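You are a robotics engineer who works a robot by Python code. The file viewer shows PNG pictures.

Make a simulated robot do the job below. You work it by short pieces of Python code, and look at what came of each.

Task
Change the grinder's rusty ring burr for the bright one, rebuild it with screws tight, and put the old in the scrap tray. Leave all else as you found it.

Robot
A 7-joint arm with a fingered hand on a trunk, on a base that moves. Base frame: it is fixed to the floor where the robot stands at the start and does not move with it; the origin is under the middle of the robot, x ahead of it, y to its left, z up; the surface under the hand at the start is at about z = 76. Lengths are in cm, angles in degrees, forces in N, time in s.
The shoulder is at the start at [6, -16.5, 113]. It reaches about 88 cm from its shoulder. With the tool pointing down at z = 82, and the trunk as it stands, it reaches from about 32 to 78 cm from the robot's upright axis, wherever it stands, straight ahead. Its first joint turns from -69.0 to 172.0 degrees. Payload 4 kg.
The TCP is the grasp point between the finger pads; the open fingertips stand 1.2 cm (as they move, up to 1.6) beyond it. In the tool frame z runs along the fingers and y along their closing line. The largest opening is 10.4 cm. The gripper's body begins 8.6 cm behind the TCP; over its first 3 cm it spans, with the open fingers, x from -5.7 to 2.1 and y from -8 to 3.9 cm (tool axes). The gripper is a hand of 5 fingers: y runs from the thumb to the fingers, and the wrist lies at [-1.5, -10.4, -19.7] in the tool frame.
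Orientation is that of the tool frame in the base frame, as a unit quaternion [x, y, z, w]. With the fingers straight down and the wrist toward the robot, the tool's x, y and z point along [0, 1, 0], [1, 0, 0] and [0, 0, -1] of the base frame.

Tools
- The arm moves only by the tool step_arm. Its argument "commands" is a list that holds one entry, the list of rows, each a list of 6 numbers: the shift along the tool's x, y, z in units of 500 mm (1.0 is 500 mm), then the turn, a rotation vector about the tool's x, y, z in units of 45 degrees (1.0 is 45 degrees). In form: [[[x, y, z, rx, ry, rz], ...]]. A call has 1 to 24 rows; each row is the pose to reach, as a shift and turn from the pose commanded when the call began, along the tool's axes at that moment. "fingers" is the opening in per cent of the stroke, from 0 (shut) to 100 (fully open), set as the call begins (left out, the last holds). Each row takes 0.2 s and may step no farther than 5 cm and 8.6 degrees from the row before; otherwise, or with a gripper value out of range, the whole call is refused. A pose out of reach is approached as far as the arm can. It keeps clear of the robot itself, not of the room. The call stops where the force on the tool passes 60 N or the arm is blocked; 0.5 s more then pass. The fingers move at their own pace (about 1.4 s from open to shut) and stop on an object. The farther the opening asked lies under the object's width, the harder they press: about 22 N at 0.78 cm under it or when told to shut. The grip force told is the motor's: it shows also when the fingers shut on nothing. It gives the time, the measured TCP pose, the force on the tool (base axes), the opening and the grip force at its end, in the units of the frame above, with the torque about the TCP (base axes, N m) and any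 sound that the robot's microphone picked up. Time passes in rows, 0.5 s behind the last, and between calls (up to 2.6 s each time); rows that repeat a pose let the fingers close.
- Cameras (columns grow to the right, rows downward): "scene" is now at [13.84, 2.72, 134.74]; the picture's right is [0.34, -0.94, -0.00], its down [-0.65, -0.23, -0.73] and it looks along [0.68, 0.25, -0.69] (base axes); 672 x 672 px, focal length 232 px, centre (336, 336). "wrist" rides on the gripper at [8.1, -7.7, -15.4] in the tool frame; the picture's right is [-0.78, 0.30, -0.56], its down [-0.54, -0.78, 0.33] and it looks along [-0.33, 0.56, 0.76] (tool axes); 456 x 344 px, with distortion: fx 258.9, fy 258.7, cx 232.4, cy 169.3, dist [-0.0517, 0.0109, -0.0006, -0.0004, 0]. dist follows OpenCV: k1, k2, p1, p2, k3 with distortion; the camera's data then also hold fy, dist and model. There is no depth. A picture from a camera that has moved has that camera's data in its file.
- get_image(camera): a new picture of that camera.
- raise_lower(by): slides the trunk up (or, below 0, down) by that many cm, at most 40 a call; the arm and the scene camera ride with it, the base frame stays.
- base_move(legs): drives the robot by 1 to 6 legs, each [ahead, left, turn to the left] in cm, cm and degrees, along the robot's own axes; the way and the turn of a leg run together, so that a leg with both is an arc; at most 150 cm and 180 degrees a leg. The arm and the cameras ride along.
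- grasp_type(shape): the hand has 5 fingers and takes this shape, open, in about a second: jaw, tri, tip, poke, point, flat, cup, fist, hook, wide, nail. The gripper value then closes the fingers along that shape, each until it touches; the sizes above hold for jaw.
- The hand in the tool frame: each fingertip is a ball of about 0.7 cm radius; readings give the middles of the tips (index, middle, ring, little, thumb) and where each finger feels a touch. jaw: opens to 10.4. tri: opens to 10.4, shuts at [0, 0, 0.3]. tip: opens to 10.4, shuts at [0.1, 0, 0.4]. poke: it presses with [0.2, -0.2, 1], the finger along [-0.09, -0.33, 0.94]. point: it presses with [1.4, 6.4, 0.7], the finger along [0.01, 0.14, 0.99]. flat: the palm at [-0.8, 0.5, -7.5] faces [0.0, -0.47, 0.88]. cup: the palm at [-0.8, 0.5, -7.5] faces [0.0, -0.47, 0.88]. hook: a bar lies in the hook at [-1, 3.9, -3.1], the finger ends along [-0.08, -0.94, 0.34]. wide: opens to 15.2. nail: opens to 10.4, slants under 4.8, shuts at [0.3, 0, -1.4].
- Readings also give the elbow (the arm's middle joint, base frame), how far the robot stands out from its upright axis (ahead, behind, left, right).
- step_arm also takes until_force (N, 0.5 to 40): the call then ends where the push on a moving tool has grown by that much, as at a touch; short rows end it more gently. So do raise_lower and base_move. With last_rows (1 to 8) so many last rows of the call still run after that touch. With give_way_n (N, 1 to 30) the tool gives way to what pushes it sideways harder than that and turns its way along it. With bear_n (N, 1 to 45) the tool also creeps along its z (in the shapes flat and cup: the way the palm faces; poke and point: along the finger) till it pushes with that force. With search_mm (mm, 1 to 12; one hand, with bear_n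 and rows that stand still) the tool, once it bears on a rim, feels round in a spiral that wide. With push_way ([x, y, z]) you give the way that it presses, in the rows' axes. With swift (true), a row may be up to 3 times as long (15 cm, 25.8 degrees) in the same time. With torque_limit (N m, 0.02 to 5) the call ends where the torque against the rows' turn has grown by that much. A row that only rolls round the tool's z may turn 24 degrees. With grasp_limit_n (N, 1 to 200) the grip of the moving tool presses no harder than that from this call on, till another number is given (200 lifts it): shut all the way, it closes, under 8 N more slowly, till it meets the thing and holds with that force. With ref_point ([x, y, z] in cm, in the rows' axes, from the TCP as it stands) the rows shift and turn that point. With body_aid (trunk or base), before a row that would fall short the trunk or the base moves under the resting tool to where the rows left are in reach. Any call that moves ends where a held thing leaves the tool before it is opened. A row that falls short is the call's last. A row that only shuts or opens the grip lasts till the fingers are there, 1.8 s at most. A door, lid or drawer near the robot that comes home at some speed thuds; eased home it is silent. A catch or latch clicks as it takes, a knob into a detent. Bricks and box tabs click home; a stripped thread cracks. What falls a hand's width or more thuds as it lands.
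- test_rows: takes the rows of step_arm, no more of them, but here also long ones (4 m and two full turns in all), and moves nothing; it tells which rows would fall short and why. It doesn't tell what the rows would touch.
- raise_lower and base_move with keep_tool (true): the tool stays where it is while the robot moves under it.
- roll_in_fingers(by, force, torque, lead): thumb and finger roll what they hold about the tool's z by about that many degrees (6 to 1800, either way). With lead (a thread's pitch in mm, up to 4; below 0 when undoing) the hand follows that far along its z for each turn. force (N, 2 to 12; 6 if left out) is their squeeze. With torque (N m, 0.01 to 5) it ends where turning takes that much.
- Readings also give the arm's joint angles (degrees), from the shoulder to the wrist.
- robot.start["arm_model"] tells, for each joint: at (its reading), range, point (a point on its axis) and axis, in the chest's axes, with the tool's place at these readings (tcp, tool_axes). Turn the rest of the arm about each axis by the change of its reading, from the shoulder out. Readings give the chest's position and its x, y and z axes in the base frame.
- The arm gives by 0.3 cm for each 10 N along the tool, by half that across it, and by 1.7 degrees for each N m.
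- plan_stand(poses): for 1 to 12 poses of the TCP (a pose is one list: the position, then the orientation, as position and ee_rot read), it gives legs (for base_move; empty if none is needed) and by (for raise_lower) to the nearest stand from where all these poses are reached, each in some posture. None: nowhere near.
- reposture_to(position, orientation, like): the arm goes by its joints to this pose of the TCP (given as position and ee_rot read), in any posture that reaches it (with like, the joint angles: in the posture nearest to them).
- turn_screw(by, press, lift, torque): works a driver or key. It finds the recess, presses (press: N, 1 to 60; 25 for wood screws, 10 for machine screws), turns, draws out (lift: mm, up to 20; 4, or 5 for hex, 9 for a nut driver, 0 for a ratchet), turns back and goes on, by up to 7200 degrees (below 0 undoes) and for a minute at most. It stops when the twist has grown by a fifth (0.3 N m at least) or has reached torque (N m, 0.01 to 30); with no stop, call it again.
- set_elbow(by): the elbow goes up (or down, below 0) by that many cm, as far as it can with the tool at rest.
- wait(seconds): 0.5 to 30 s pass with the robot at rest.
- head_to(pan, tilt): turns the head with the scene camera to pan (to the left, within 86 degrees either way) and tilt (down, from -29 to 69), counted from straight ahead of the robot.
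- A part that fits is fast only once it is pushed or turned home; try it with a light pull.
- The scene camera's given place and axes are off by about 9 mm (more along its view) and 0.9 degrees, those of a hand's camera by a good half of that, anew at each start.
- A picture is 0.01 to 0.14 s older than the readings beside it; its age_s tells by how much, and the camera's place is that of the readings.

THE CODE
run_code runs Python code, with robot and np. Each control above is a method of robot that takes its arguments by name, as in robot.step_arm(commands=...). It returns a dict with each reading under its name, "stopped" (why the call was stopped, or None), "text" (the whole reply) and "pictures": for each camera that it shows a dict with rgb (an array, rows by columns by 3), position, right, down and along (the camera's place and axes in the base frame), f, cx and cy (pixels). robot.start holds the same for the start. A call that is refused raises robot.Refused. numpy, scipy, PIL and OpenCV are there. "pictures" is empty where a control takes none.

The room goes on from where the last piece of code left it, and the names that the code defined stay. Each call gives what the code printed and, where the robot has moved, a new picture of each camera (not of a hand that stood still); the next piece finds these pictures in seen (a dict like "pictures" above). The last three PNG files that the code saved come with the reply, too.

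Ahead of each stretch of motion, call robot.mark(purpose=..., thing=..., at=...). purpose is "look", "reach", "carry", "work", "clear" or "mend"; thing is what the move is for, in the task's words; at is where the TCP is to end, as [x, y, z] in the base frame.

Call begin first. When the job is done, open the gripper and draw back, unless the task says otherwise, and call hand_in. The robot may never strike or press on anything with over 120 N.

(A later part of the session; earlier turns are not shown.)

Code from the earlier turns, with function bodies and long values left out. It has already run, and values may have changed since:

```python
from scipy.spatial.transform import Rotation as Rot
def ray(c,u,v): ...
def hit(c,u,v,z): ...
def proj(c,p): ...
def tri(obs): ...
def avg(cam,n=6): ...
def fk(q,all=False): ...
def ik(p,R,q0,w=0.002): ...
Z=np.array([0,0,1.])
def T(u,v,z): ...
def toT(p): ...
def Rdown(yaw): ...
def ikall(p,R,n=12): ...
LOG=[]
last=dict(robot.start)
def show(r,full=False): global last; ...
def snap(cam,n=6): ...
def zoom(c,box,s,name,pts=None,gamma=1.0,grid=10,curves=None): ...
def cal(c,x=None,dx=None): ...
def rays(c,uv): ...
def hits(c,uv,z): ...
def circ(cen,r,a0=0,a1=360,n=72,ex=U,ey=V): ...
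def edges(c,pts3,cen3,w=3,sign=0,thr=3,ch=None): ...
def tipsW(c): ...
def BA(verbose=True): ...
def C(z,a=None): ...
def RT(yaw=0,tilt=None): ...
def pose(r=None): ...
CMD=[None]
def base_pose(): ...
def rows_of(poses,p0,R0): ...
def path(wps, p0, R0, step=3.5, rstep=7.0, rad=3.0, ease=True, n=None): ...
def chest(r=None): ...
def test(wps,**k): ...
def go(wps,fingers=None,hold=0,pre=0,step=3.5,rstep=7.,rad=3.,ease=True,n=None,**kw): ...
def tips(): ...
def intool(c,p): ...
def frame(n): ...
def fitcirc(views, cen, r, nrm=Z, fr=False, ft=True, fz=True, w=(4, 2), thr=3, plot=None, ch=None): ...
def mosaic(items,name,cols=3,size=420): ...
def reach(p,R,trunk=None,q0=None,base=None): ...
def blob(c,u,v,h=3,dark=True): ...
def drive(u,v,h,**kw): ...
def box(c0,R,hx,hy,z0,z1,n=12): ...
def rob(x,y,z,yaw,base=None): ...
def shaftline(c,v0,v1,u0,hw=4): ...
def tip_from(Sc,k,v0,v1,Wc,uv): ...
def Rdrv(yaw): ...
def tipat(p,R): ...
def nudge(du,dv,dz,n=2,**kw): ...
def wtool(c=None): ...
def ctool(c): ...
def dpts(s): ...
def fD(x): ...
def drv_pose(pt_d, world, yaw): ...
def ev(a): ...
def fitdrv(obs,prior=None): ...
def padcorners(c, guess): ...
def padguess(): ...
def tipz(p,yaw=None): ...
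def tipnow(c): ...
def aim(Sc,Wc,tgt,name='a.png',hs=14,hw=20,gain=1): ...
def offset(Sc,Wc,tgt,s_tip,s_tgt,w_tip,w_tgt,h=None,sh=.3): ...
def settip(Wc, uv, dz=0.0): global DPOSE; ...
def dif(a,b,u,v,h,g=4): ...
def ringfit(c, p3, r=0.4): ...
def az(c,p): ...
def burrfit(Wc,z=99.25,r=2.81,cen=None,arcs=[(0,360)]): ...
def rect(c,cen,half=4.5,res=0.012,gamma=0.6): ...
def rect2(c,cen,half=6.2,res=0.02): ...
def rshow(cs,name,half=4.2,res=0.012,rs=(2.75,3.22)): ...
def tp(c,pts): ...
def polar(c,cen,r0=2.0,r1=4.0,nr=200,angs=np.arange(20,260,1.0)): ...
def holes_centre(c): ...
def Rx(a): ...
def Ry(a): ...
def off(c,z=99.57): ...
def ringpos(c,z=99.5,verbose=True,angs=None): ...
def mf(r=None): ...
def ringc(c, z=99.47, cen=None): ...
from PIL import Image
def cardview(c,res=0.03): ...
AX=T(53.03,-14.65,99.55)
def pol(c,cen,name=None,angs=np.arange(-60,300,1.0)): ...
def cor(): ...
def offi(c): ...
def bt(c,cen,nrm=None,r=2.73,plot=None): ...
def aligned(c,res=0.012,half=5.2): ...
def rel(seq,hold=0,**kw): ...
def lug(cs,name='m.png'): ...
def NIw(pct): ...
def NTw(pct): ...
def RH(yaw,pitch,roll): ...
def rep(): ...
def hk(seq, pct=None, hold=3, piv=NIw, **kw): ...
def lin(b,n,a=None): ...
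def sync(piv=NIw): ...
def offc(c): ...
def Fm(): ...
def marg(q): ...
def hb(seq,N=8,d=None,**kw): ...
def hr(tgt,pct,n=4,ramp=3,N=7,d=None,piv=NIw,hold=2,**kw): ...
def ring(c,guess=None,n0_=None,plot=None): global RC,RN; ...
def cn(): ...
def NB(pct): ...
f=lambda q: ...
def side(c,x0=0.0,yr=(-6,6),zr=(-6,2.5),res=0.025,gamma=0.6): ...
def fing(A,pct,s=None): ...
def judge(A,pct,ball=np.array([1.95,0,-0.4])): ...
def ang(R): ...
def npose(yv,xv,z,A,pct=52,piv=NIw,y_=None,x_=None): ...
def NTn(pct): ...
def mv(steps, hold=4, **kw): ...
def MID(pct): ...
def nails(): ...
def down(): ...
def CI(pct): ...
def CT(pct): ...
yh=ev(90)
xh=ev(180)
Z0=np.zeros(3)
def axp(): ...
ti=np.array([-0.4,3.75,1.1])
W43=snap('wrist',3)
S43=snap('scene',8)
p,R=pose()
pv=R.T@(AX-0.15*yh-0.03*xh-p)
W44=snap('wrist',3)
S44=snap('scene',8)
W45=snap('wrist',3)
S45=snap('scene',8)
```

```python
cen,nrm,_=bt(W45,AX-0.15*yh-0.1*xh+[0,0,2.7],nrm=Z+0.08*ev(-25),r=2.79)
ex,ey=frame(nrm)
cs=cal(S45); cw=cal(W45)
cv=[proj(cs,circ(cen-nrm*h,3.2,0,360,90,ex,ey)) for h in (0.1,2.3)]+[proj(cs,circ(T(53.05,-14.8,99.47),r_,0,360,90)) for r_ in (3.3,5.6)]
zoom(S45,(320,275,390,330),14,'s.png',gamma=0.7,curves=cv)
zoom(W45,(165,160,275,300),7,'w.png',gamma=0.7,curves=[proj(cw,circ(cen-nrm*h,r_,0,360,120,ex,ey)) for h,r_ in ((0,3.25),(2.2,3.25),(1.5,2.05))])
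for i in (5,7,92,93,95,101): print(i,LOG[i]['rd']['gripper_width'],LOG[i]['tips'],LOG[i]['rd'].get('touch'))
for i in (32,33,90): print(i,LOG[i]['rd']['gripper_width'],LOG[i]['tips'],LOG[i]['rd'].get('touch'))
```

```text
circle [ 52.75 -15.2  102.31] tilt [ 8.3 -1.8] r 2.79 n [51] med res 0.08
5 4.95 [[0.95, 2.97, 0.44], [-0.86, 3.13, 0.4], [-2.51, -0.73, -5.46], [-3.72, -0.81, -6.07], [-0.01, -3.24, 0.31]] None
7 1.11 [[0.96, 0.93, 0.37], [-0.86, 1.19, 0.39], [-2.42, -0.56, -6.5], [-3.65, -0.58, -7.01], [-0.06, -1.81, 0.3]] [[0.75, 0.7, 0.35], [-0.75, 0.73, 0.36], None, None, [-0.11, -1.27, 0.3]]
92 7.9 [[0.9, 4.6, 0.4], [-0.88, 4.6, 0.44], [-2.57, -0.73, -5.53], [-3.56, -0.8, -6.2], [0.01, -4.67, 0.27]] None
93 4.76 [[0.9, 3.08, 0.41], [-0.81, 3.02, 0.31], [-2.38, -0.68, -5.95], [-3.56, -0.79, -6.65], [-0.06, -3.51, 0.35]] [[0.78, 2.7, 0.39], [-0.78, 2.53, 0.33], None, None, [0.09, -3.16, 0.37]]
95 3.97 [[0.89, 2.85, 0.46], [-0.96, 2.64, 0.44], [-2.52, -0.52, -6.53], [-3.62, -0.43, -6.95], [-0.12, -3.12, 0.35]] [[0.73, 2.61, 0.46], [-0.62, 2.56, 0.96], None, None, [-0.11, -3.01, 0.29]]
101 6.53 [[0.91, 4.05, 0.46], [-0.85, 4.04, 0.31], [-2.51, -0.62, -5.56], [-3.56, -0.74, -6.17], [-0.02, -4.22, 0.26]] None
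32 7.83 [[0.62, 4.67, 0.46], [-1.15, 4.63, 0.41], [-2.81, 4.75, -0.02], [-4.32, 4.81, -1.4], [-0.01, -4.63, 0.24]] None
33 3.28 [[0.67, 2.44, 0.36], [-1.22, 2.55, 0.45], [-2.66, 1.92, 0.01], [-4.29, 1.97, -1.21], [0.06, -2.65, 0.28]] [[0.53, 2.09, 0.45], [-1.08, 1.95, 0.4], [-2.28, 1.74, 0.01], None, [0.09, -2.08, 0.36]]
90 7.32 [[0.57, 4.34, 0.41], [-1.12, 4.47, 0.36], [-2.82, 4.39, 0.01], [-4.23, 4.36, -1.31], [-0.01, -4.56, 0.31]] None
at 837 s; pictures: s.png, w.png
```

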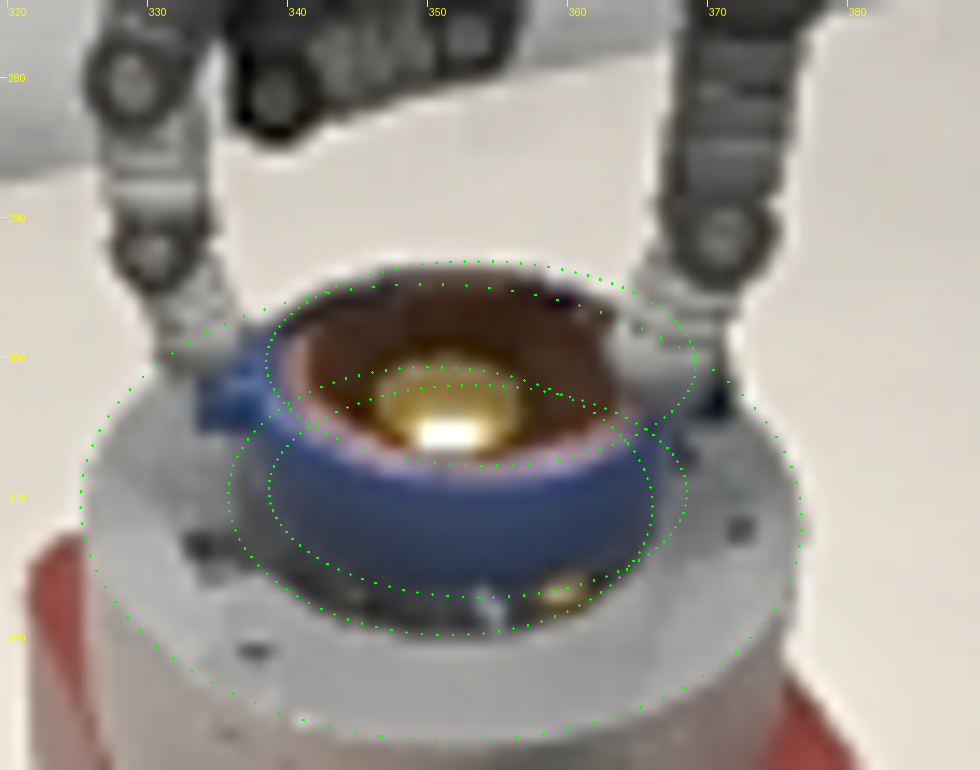

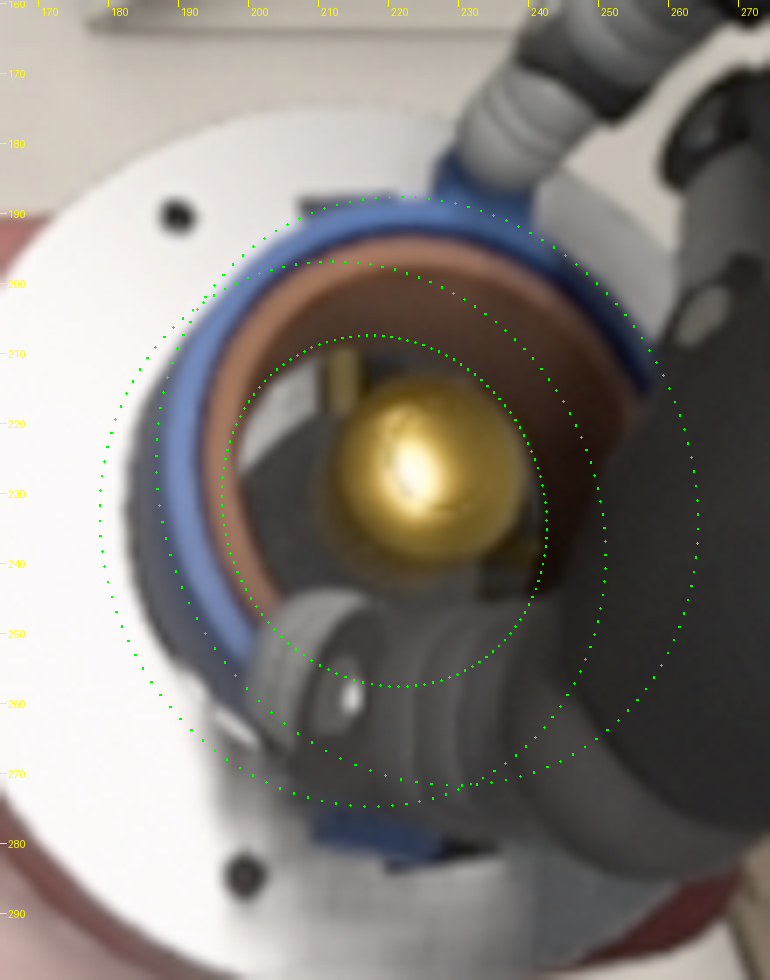

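```python
SP=T(44.5,-33,76)
def rr(name,p,R,**k):
    e,q,el,wr=reach(p,R,**k); print(name,'err',np.round(e,2),'q',np.round(q),'elbow',el.round(0),'wrist',wr.round(0))
rr('put',SP+[0,0,3.0],RH(81,1,-18))
for psi in (0,20,-20): rr('grip %d'%psi,SP+[0,0,1.5],RH(psi,0,-48))
for psi in (0,): rr('seat %d'%psi,AX+[0,0,1.3],RH(psi,0,-48))
TR=T(72.8,-56.5,76)
for psi in (10,30,50,70,90):
    for pit in (0,):
        rr('pour %d'%psi,TR+[0,0,6.3],RH(psi,pit,74))
print(robot.start['arm_model'] if False else [ (j['range']) for j in robot.start['arm_model']['joints']] if 'joints' in robot.start['arm_model'] else robot.start['arm_model'].keys())
s=snap('scene',8)
Image.fromarray(s['rgb'][240:450,300:600]).resize((1500,1050),Image.BICUBIC).save('s.png')
```

```text
put err 0.0 q [-12.  83.   0.  81. 123. -88. -80.] elbow [ 19. -42. 105.] wrist [ 50. -44.  97.]
grip 0 err 0.0 q [-57.  59.  44.  91. 135. -53. -26.] elbow [  5. -41.  99.] wrist [ 34. -49.  90.]
grip 20 err 0.0 q [-46.  70.  30.  77. 142. -70. -40.] elbow [ 11. -42. 101.] wrist [ 40. -51.  90.]
grip -20 err 0.0 q [-64.  50.  47. 104. 122. -33.  -6.] elbow [ -1. -39.  99.] wrist [ 29. -44.  90.]
seat 0 err 0.0 q [-34.  74.  50. 119. 104. -55.  41.] elbow [ 15. -42. 102.] wrist [ 43. -30. 113.]
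pour 10 err 4.25 q [-64. 126.   0.  71.   6. -40.  76.] elbow [ 36. -33. 116.] wrist [ 56. -40.  93.]
pour 30 err 0.0 q [ 17.  49.  12.  60.  35. -16. -75.] elbow [ 25. -33.  89.] wrist [ 54. -46.  89.]
pour 50 err 0.0 q [  18.   54.   13.   48.  110.  -30. -151.] elbow [ 25. -35.  92.] wrist [ 52. -53.  89.]
pour 70 err 1.68 q [  39.   53.   30.   23.   90.  -65. -170.] elbow [ 31. -34.  95.] wrist [ 51. -58.  90.]
pour 90 err 7.3 q [  40.   56.   27.   23.   90.  -80. -170.] elbow [ 30. -35.  97.] wrist [ 50. -60.  93.]
dict_keys(['at', 'range', 'point', 'axis', 'slides', 'tcp', 'tool_axes'])
at 837 s; pictures: s.png
```

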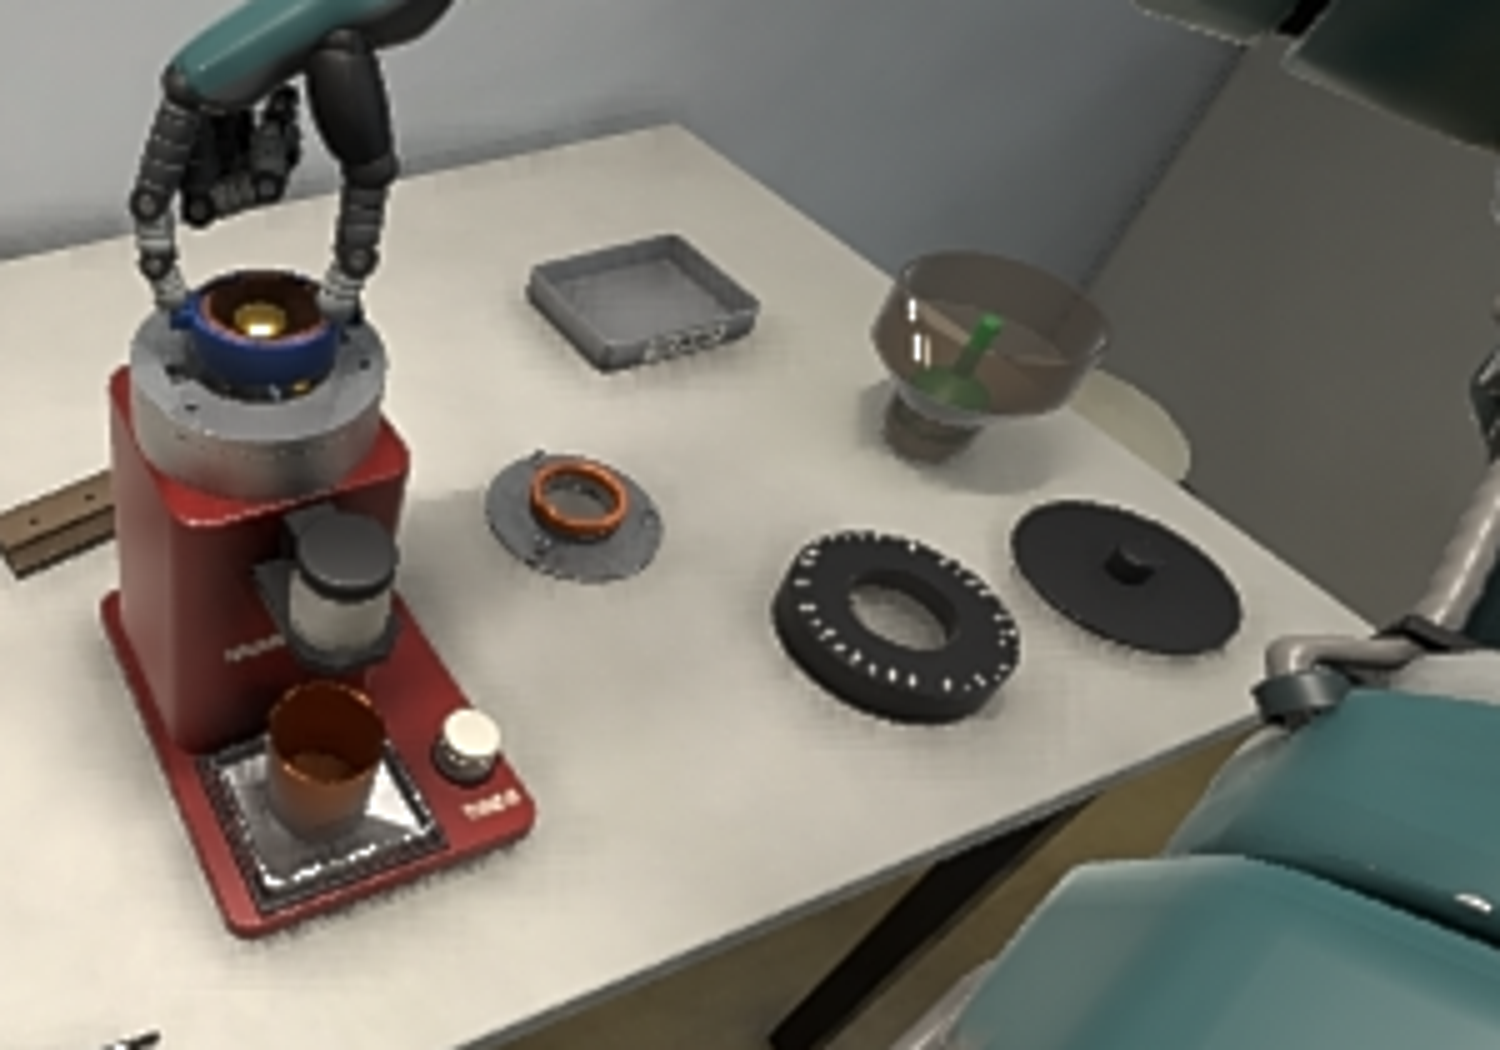

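```python
import inspect
w=snap('wrist',4); s=snap('scene',4)
zoom(w,(0,0,456,344),2.2,'w.png',grid=20,gamma=0.8); zoom(s,(180,150,620,520),2.4,'s.png',grid=20,gamma=0.8)
show(last,True); nails()
```

```text
t 837.1 T [ 52.67 -14.33 103.4 ] yaw 62.0 z [-0.28  0.12 -0.95] F [-0.32  0.48 -2.  ] M [-0.03 -0.01  0.  ] w 4.94 ff 16.6 stop None
    clock: 837.1
    position: [53.74, 9.55, 103.4]
    ee_rot: [0.025, 0.988, -0.007, -0.155]
    contact_force: [-0.5, 0.3, -2.0]
    mean force: [0.19, -0.03, -1.32]
    ft_torque: [-0.02, -0.02, 0.0]
    gripper_width: 4.94
    finger_force: 16.6
    shape: tip
    fingertips: [[-0.01, 3.41, 0.41], [-0.8, -0.19, -5.87], [-2.56, -0.42, -6.64], [-3.72, -0.46, -7.0], [0.06, -3.35, 0.32]]
    touch: [[-0.52, 3.6, 1.11], -, -, -, [-0.53, -3.6, 1.24]]
    joint angles: [-26.5, 110.0, 32.6, 96.8, 142.4, -72.1, -33.8]
    elbow: [39.21, -24.5, 120.07]
    joints allow a turn about the tool's z of: [180.0, -80.0]
    trunk travel left (down, up): [-59.1, 31.9]
    robot x, y, heading: [0.68, 7.37, 34.8]
    stands out: [53.0, 24.0, 24.0, 55.6]
    chest position: [1.22, 6.97, 109.59]
    chest axes: [[0.8199, 0.5726, -0.0018], [-0.5726, 0.8199, 0.0039], [0.0037, -0.0021, 1.0]]
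    head pan, tilt: [-29.9, 45.0]
   nails: index [ 3.49 -1.27  2.62] thumb [-2.77  2.04  2.71] apart 7.08 ang [ 62.    1.2 -17.8] tips [-0.01  3.41  0.41] [ 0.06 -3.35  0.32]
at 837 s; pictures: w.png, s.png
```

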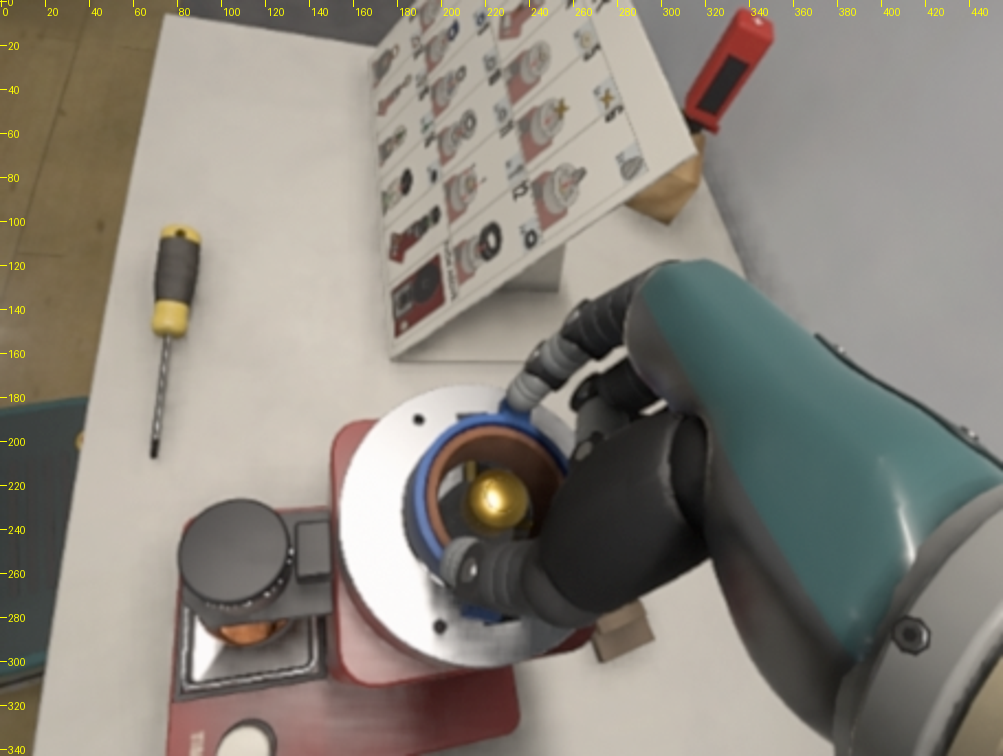

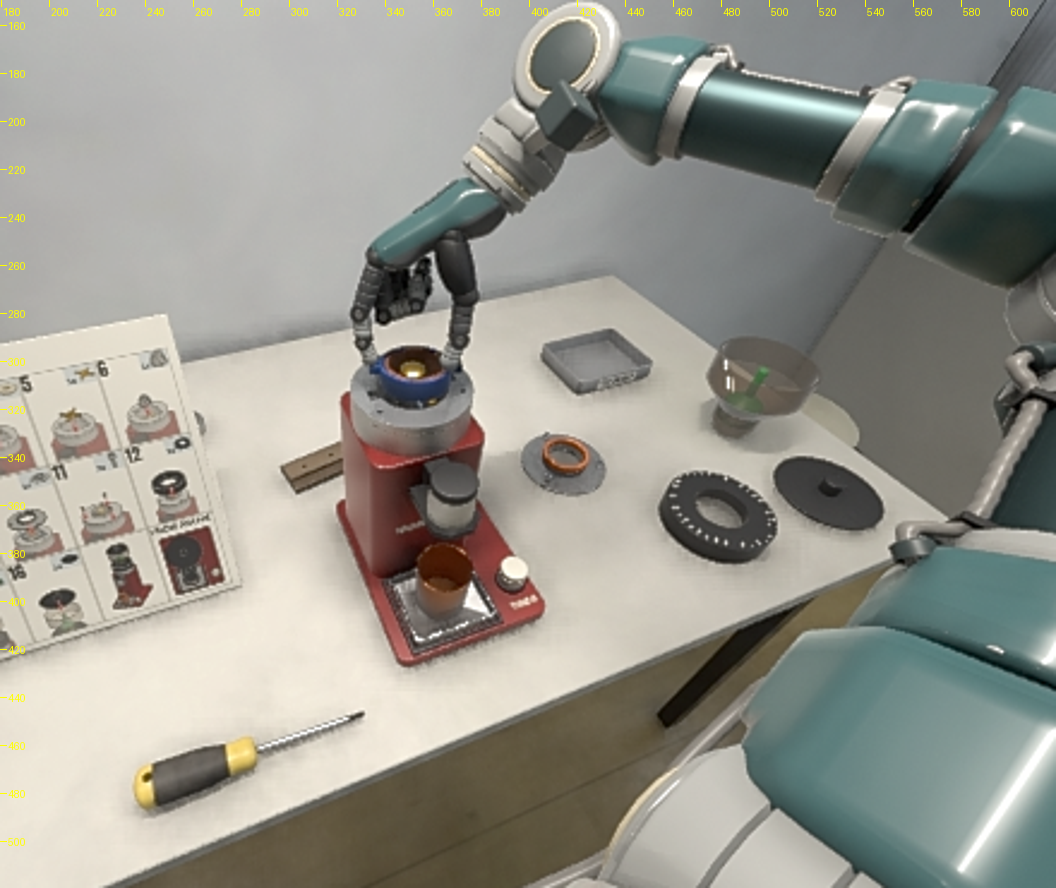

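```python
cen,nr,_=bt(w,T(52.75,-15.15,102.2),nrm=Z,r=2.79,plot='m.png')
p,R=pose(); print('in tool',(R.T@(cen-p)).round(2),(R.T@nr).round(3))
Rl=Rot.align_vectors([[0,0,1]],[nr])[0].as_matrix()
R2=Rot.from_euler('z',19,degrees=True).as_matrix()@Rl@R; print(ang(R2))
cin=R.T@(cen-p)
pe=T(44.5,-33,78.05+1.2)-R2@cin; print(toT(pe))
WP=[(p+[0,0,3.6],R),(T(49.5,-28.5,106.6),Rot.from_matrix(R@Rot.from_rotvec(Rot.from_matrix(R.T@R2).as_rotvec()*.4).as_matrix()).as_matrix()),(T(*toT(pe)[:2],97),R2),(pe,R2)]
test(WP,step=1.8,rad=2)
```

```text
circle [ 52.72 -15.23 102.4 ] tilt [ 8.7 -1.5] r 2.79 n [51] med res 0.09
in tool [-0.76 -0.74  0.83] [ 0.16  0.03 -0.99]
[81.01 -1.48 -9.39]
[ 44.   -32.19  80.21]
24 every row is in reach
fingertips at the last pose, as now bent (base frame): [[52.7, -7.0, 79.4], [55.5, -10.1, 85.4], [57.3, -9.8, 85.8], [58.5, -9.5, 86.0], [54.6, -13.4, 79.3]]
at 837 s; pictures: scene, wrist, m.png
```

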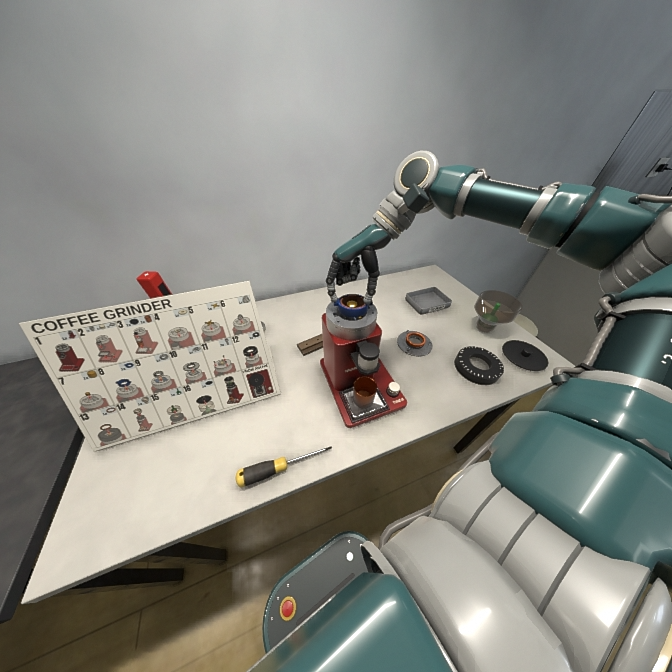

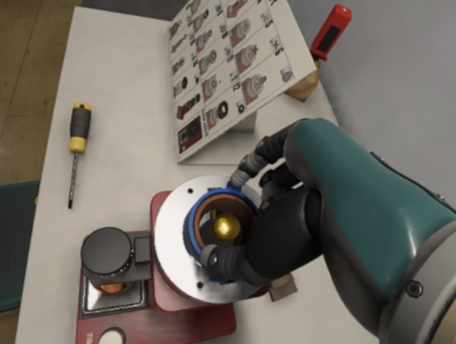

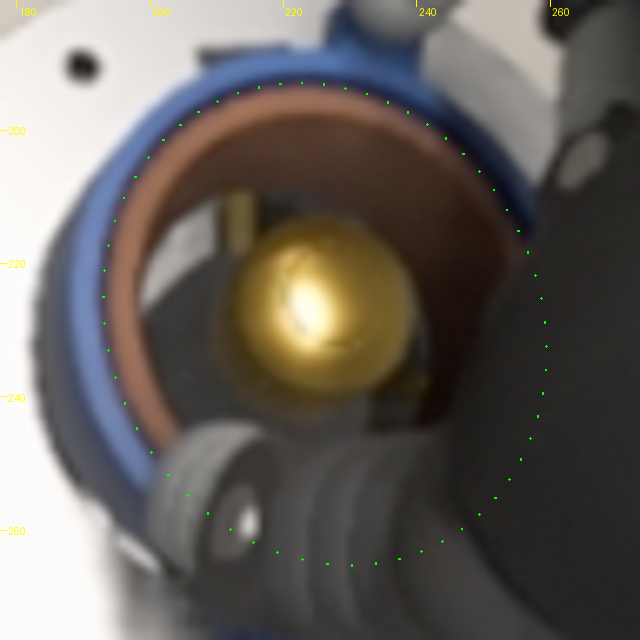

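```python
WP[0]=(p+[0,0,4.4],R); WP[1]=(T(49.0,-29,107.3),WP[1][1])
robot.mark(purpose='carry',thing='rusty ring burr in its carrier',at=[float(x) for x in pe-[0,0,1.2]])
r=go(WP,n=24,step=2.,rad=2.,hold=0); nails()
w=snap('wrist',4); s=snap('scene',4)
zoom(w,(120,120,340,330),4,'w.png',grid=20,gamma=0.8); zoom(s,(360,300,500,430),6,'s.png',grid=20,gamma=0.8)
```

```text
t 842.3 T [ 44.17 -32.26  79.69] yaw 80.8 z [-0.15  0.05 -0.99] F [-0.27  0.13 -0.7 ] M [-0.03  0.03  0.  ] w 4.96 ff 15.9 stop None
    touch: [[-0.47, 3.69, 1.11], -, -, -, [-0.54, -3.55, 1.29]]
    joints allow a turn about the tool's z of: [170.0, -110.0]
   nails: index [-14.06   8.15 -20.91] thumb [-21.05   9.26 -21.16] apart 7.08 ang [80.8 -1.5 -9.1] tips [-0.01  3.41  0.41] [ 0.06 -3.35  0.32]
at 842 s; pictures: scene, wrist, w.png, s.png
```

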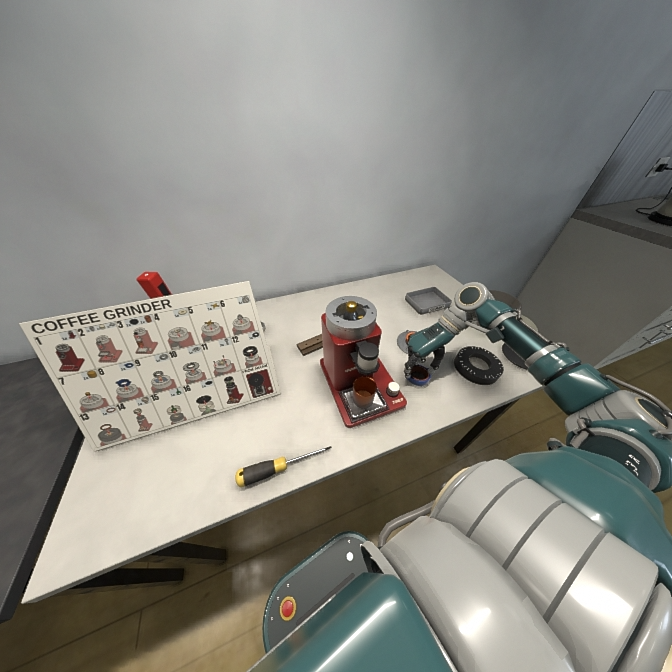

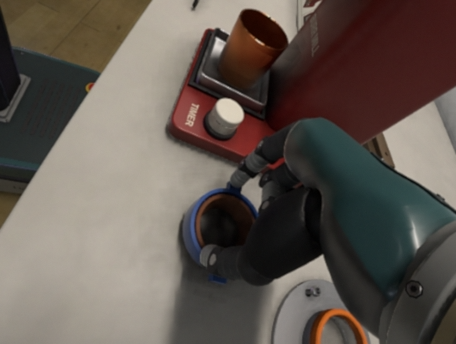

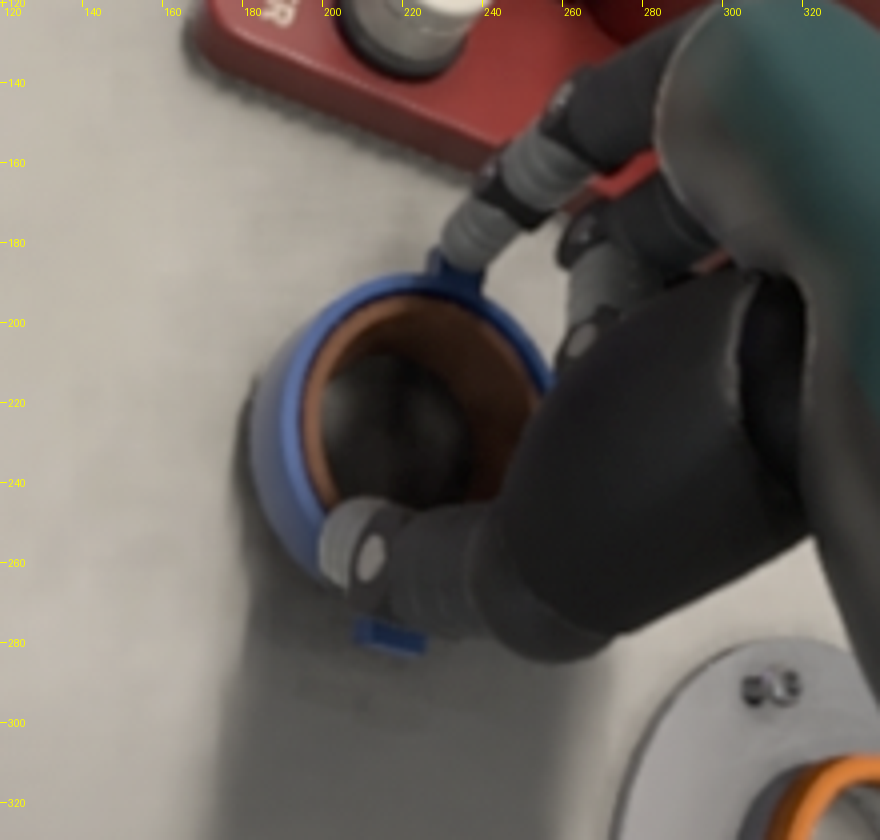

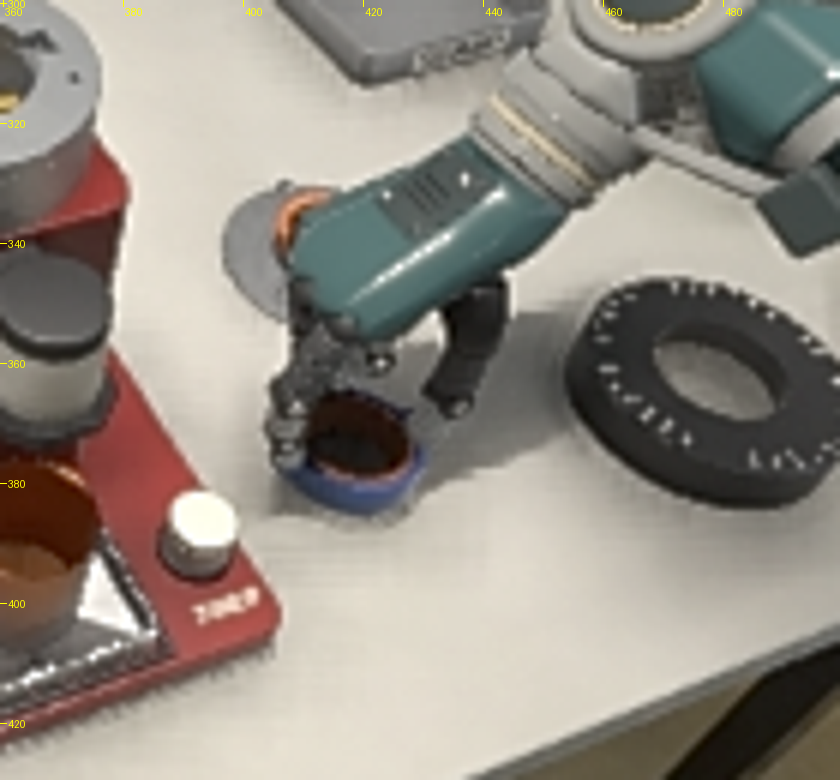

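```python
print(last['text'])
cen,nr,_=bt(w,pose()[0]+pose()[1]@cin,nrm=Z,r=2.79)
p,R=base_pose(); print(toT(p))
r=go([(p-[0,0,1.6],R)],n=8,ease=False,until_force=1.5); nails()
w=snap('wrist',4); cen,nr,_=bt(w,pose()[0]+pose()[1]@cin,nrm=Z,r=2.79)
zoom(w,(120,120,340,330),4,'w.png',grid=20,gamma=0.8)
```

```text
clock: 842.3
position: [53.72, -10.29, 79.69]
ee_rot: [-0.141, 0.987, 0.002, -0.08]
contact_force: [-0.3, 0.0, -0.7]
ft_torque: [-0.04, 0.01, 0.0]
gripper_width: 4.96
finger_force: 15.9
shape: tip
fingertips: [[-0.01, 3.41, 0.41], [-0.8, -0.19, -5.87], [-2.56, -0.42, -6.64], [-3.72, -0.46, -7.0], [0.06, -3.35, 0.32]]
touch: [[-0.47, 3.69, 1.11], -, -, -, [-0.54, -3.55, 1.29]]
joint angles: [-23.1, 68.0, 28.0, 89.6, 109.1, -94.3, -76.2]
elbow: [30.76, -30.55, 97.92]
joints allow a turn about the tool's z of: [170.0, -110.0]
trunk travel left (down, up): [-59.1, 31.9]
robot x, y, heading: [0.68, 7.36, 34.8]
stands out: [41.1, 24.0, 24.0, 62.2]
chest position: [1.08, 6.88, 109.58]
chest axes: [[0.8199, 0.5726, -0.001], [-0.5725, 0.8199, 0.0045], [0.0033, -0.0031, 1.0]]
head pan, tilt: [-29.9, 45.0]
circle [ 44.64 -33.08  78.92] tilt [ 6.4 -0.5] r 2.79 n [51] med res 0.09
[ 44.   -32.19  80.21]
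t 843.7 T [ 44.3  -32.34  79.25] yaw 80.7 z [-0.15  0.05 -0.99] F [-0.17 -0.36 -1.9 ] M [-0.01  0.03  0.03] w 4.96 ff 16.1 stop stopped in row 4: the force on the tool changed by as much as was asked; the commanded pose now lies on the row's line, as far along as the tool got
    touch: [[-0.48, 3.57, 1.1], -, -, -, [-0.39, -3.59, 1.18]]
    joints allow a turn about the tool's z of: [170.0, -110.0]
    stopped in row 4: the force on the tool changed by as much as was asked; the commanded pose now lies on the row's line, as far along as the tool got
   nails: index [-14.14   8.02 -21.36] thumb [-21.13   9.14 -21.59] apart 7.08 ang [80.7 -1.4 -9.2] tips [-0.01  3.41  0.41] [ 0.06 -3.35  0.32]
circle [ 44.74 -33.22  79.01] tilt [2.9 2.2] r 2.79 n [49] med res 0.10
at 844 s; pictures: scene, wrist, w.png
```

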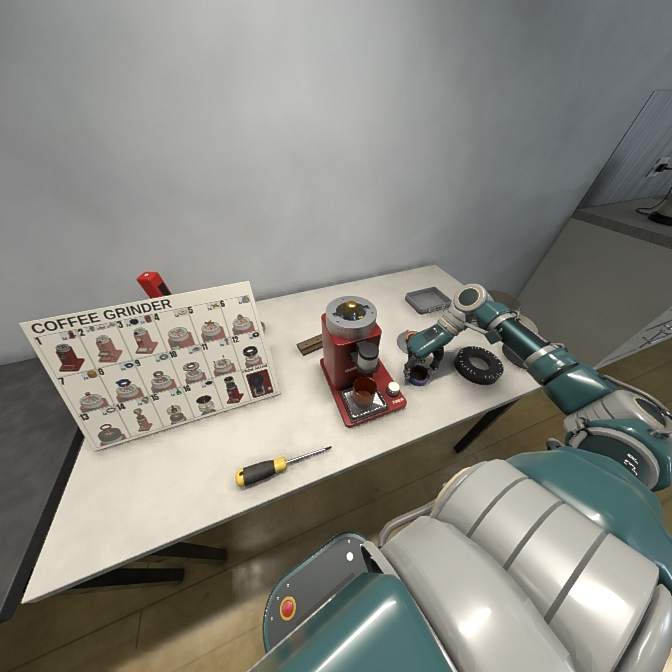

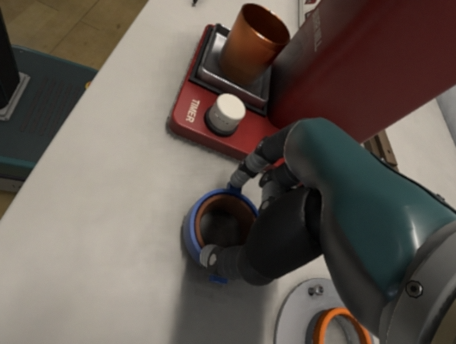

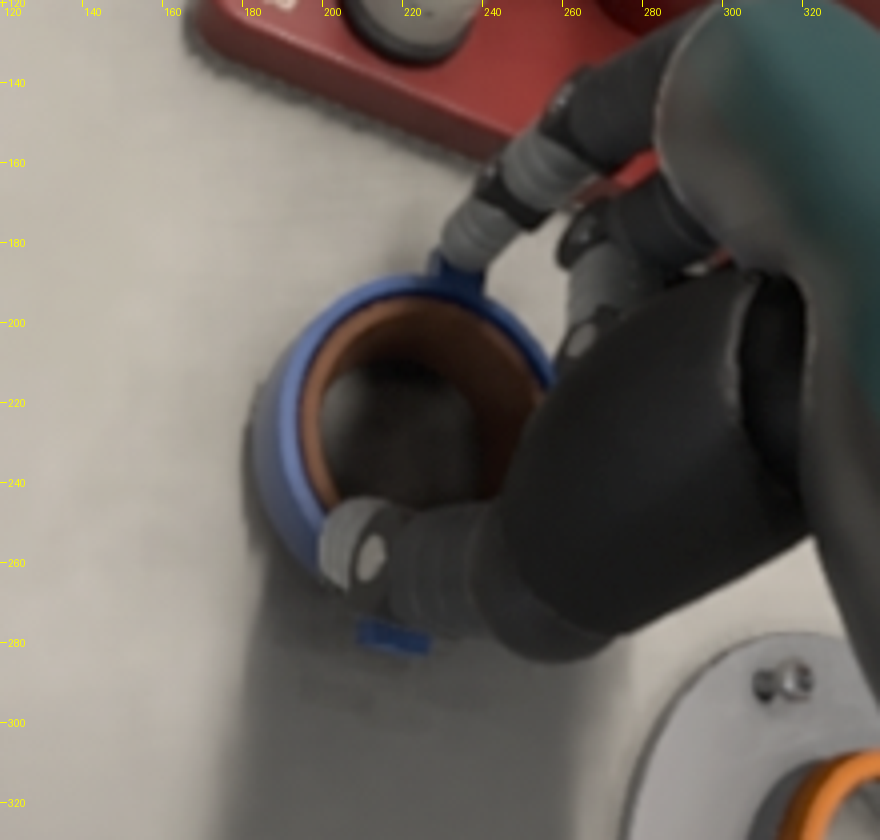

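```python
r=show(robot.wait(seconds=0.6),True); print(Fm())
s=snap('scene',6); w=snap('wrist',6)
cen,nr,_=bt(w,pose()[0]+pose()[1]@cin,nrm=Z,r=2.79,plot='m.png')
cv=[proj(cal(s),circ(T(44.6,-33.1,z),3.2)) for z in (76,78.1)]
zoom(s,(395,350,445,400),16,'s.png',grid=10,gamma=0.8,curves=cv)
cv=[proj(cal(w),circ(T(44.6,-33.1,z),3.2)) for z in (76,78.1)]
zoom(w,(160,165,280,295),7,'w.png',grid=20,gamma=0.7,curves=cv)
```

```text
t 844.3 T [ 44.21 -32.24  79.38] yaw 80.7 z [-0.15  0.05 -0.99] F [ 0.79  0.73 -0.8 ] M [ 0.02  0.02 -0.01] w 4.96 ff 16.2 stop None
    clock: 844.3
    position: [53.75, -10.25, 79.38]
    ee_rot: [-0.14, 0.987, 0.001, -0.081]
    contact_force: [0.4, 1.0, -0.8]
    mean force: [0.02, 0.1, -1.17]
    ft_torque: [0.01, 0.03, -0.01]
    gripper_width: 4.96
    finger_force: 16.2
    shape: tip
    fingertips: [[-0.01, 3.41, 0.41], [-0.8, -0.19, -5.87], [-2.56, -0.42, -6.64], [-3.72, -0.46, -7.0], [0.06, -3.35, 0.32]]
    touch: [[-0.53, 3.6, 1.1], -, -, -, [-0.5, -3.66, 1.21]]
    joint angles: [-22.7, 67.9, 27.1, 89.3, 108.9, -93.9, -76.6]
    elbow: [31.38, -30.49, 97.66]
    trunk travel left (down, up): [-59.1, 31.9]
    robot x, y, heading: [0.68, 7.37, 34.8]
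    stands out: [41.2, 24.0, 24.0, 62.2]
    chest position: [1.09, 6.88, 109.57]
    chest axes: [[0.8199, 0.5726, -0.001], [-0.5726, 0.8199, 0.0044], [0.0034, -0.0031, 1.0]]
    head pan, tilt: [-29.9, 45.0]
[ 0.08 -0.06 -1.17]
circle [ 44.74 -33.08  78.86] tilt [3.6 1.1] r 2.79 n [50] med res 0.02
at 844 s; pictures: scene, wrist, m.png, s.png, w.png
```

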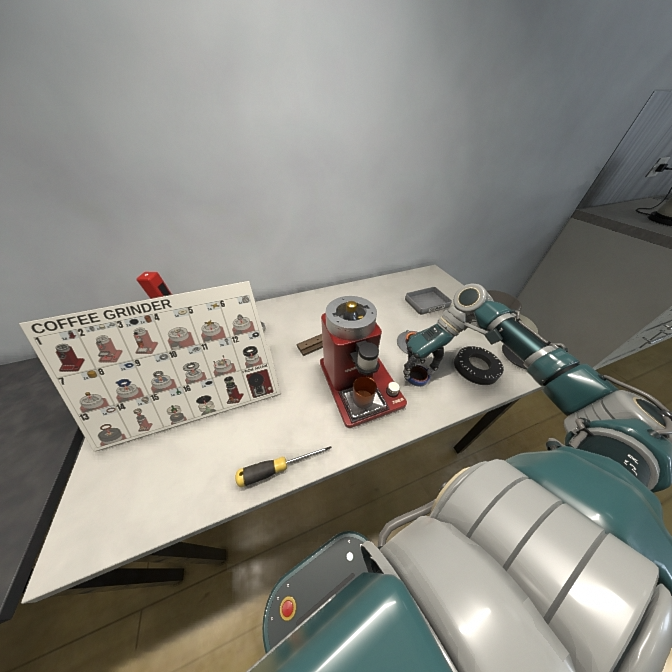

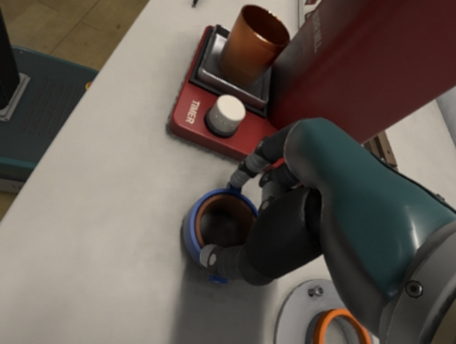

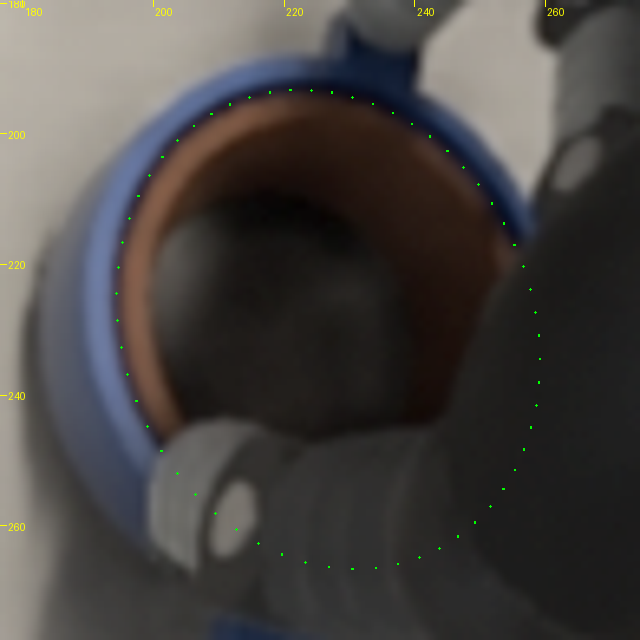

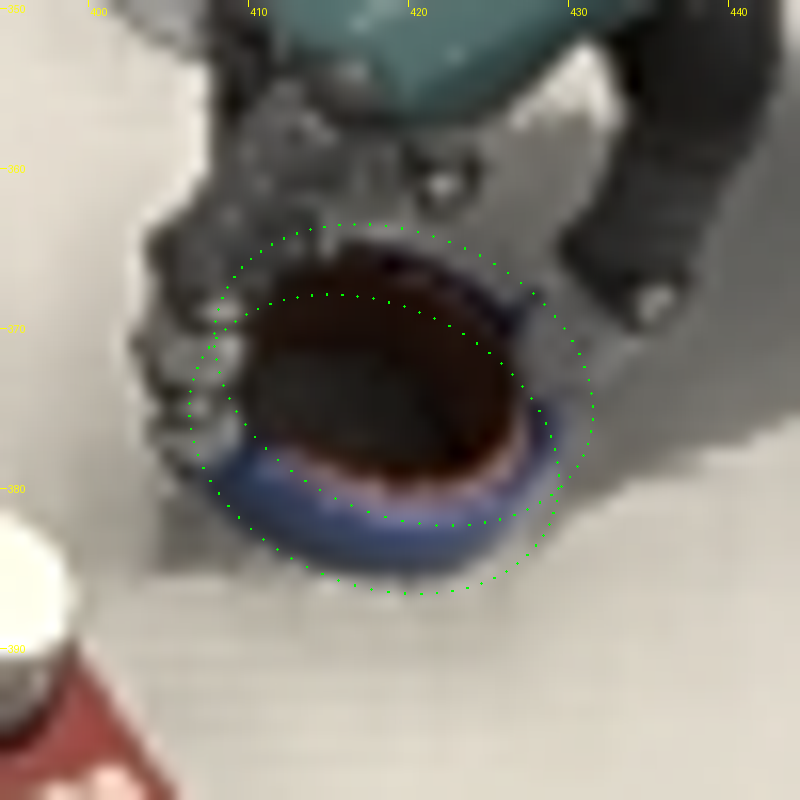

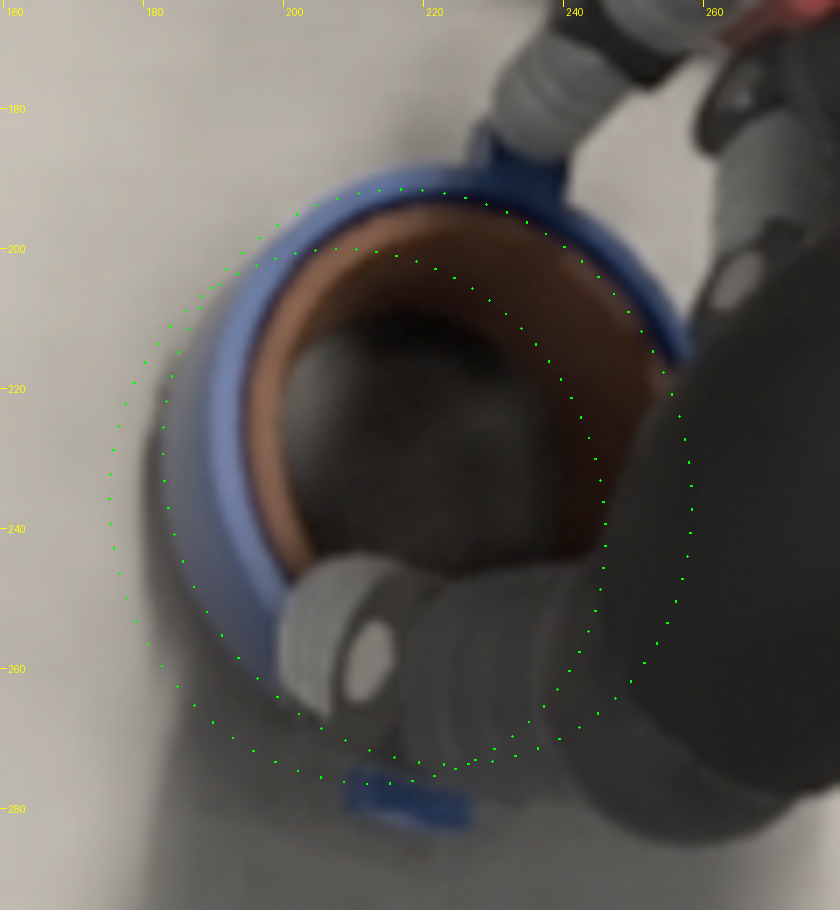

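```python
p,R=pose(); CMD[0]=None
r=go([(p-[0,0,0.9],R)],n=6,ease=False,until_force=3,hold=3); nails(); print(Fm())
w=snap('wrist',6); cen,nr,_=bt(w,pose()[0]+pose()[1]@cin,nrm=Z,r=2.79)
zoom(w,(160,165,280,295),7,'w.png',grid=20,gamma=0.7)
```

```text
t 845.4 T [ 44.22 -32.25  79.21] yaw 80.8 z [-0.15  0.05 -0.99] F [-0.31  0.04 -1.3 ] M [-0.05 -0.02 -0.02] w 4.96 ff 16.7 stop stopped in row 3: the force on the tool changed by as much as was asked; the commanded pose now lies on the row's line, as far along as the tool got
    touch: [[-0.54, 3.62, 1.1], -, -, -, [-0.44, -3.62, 1.18]]
    joints allow a turn about the tool's z of: [170.0, -110.0]
    stopped in row 3: the force on the tool changed by as much as was asked; the commanded pose now lies on the row's line, as far along as the tool got
   nails: index [-14.05   8.11 -21.4 ] thumb [-21.04   9.21 -21.63] apart 7.08 ang [80.8 -1.4 -9.1] tips [-0.01  3.41  0.41] [ 0.06 -3.35  0.32]
[ 0.04  0.31 -1.3 ]
circle [ 44.82 -33.1   78.77] tilt [1.6 1.9] r 2.79 n [49] med res 0.08
at 845 s; pictures: scene, wrist, w.png
```

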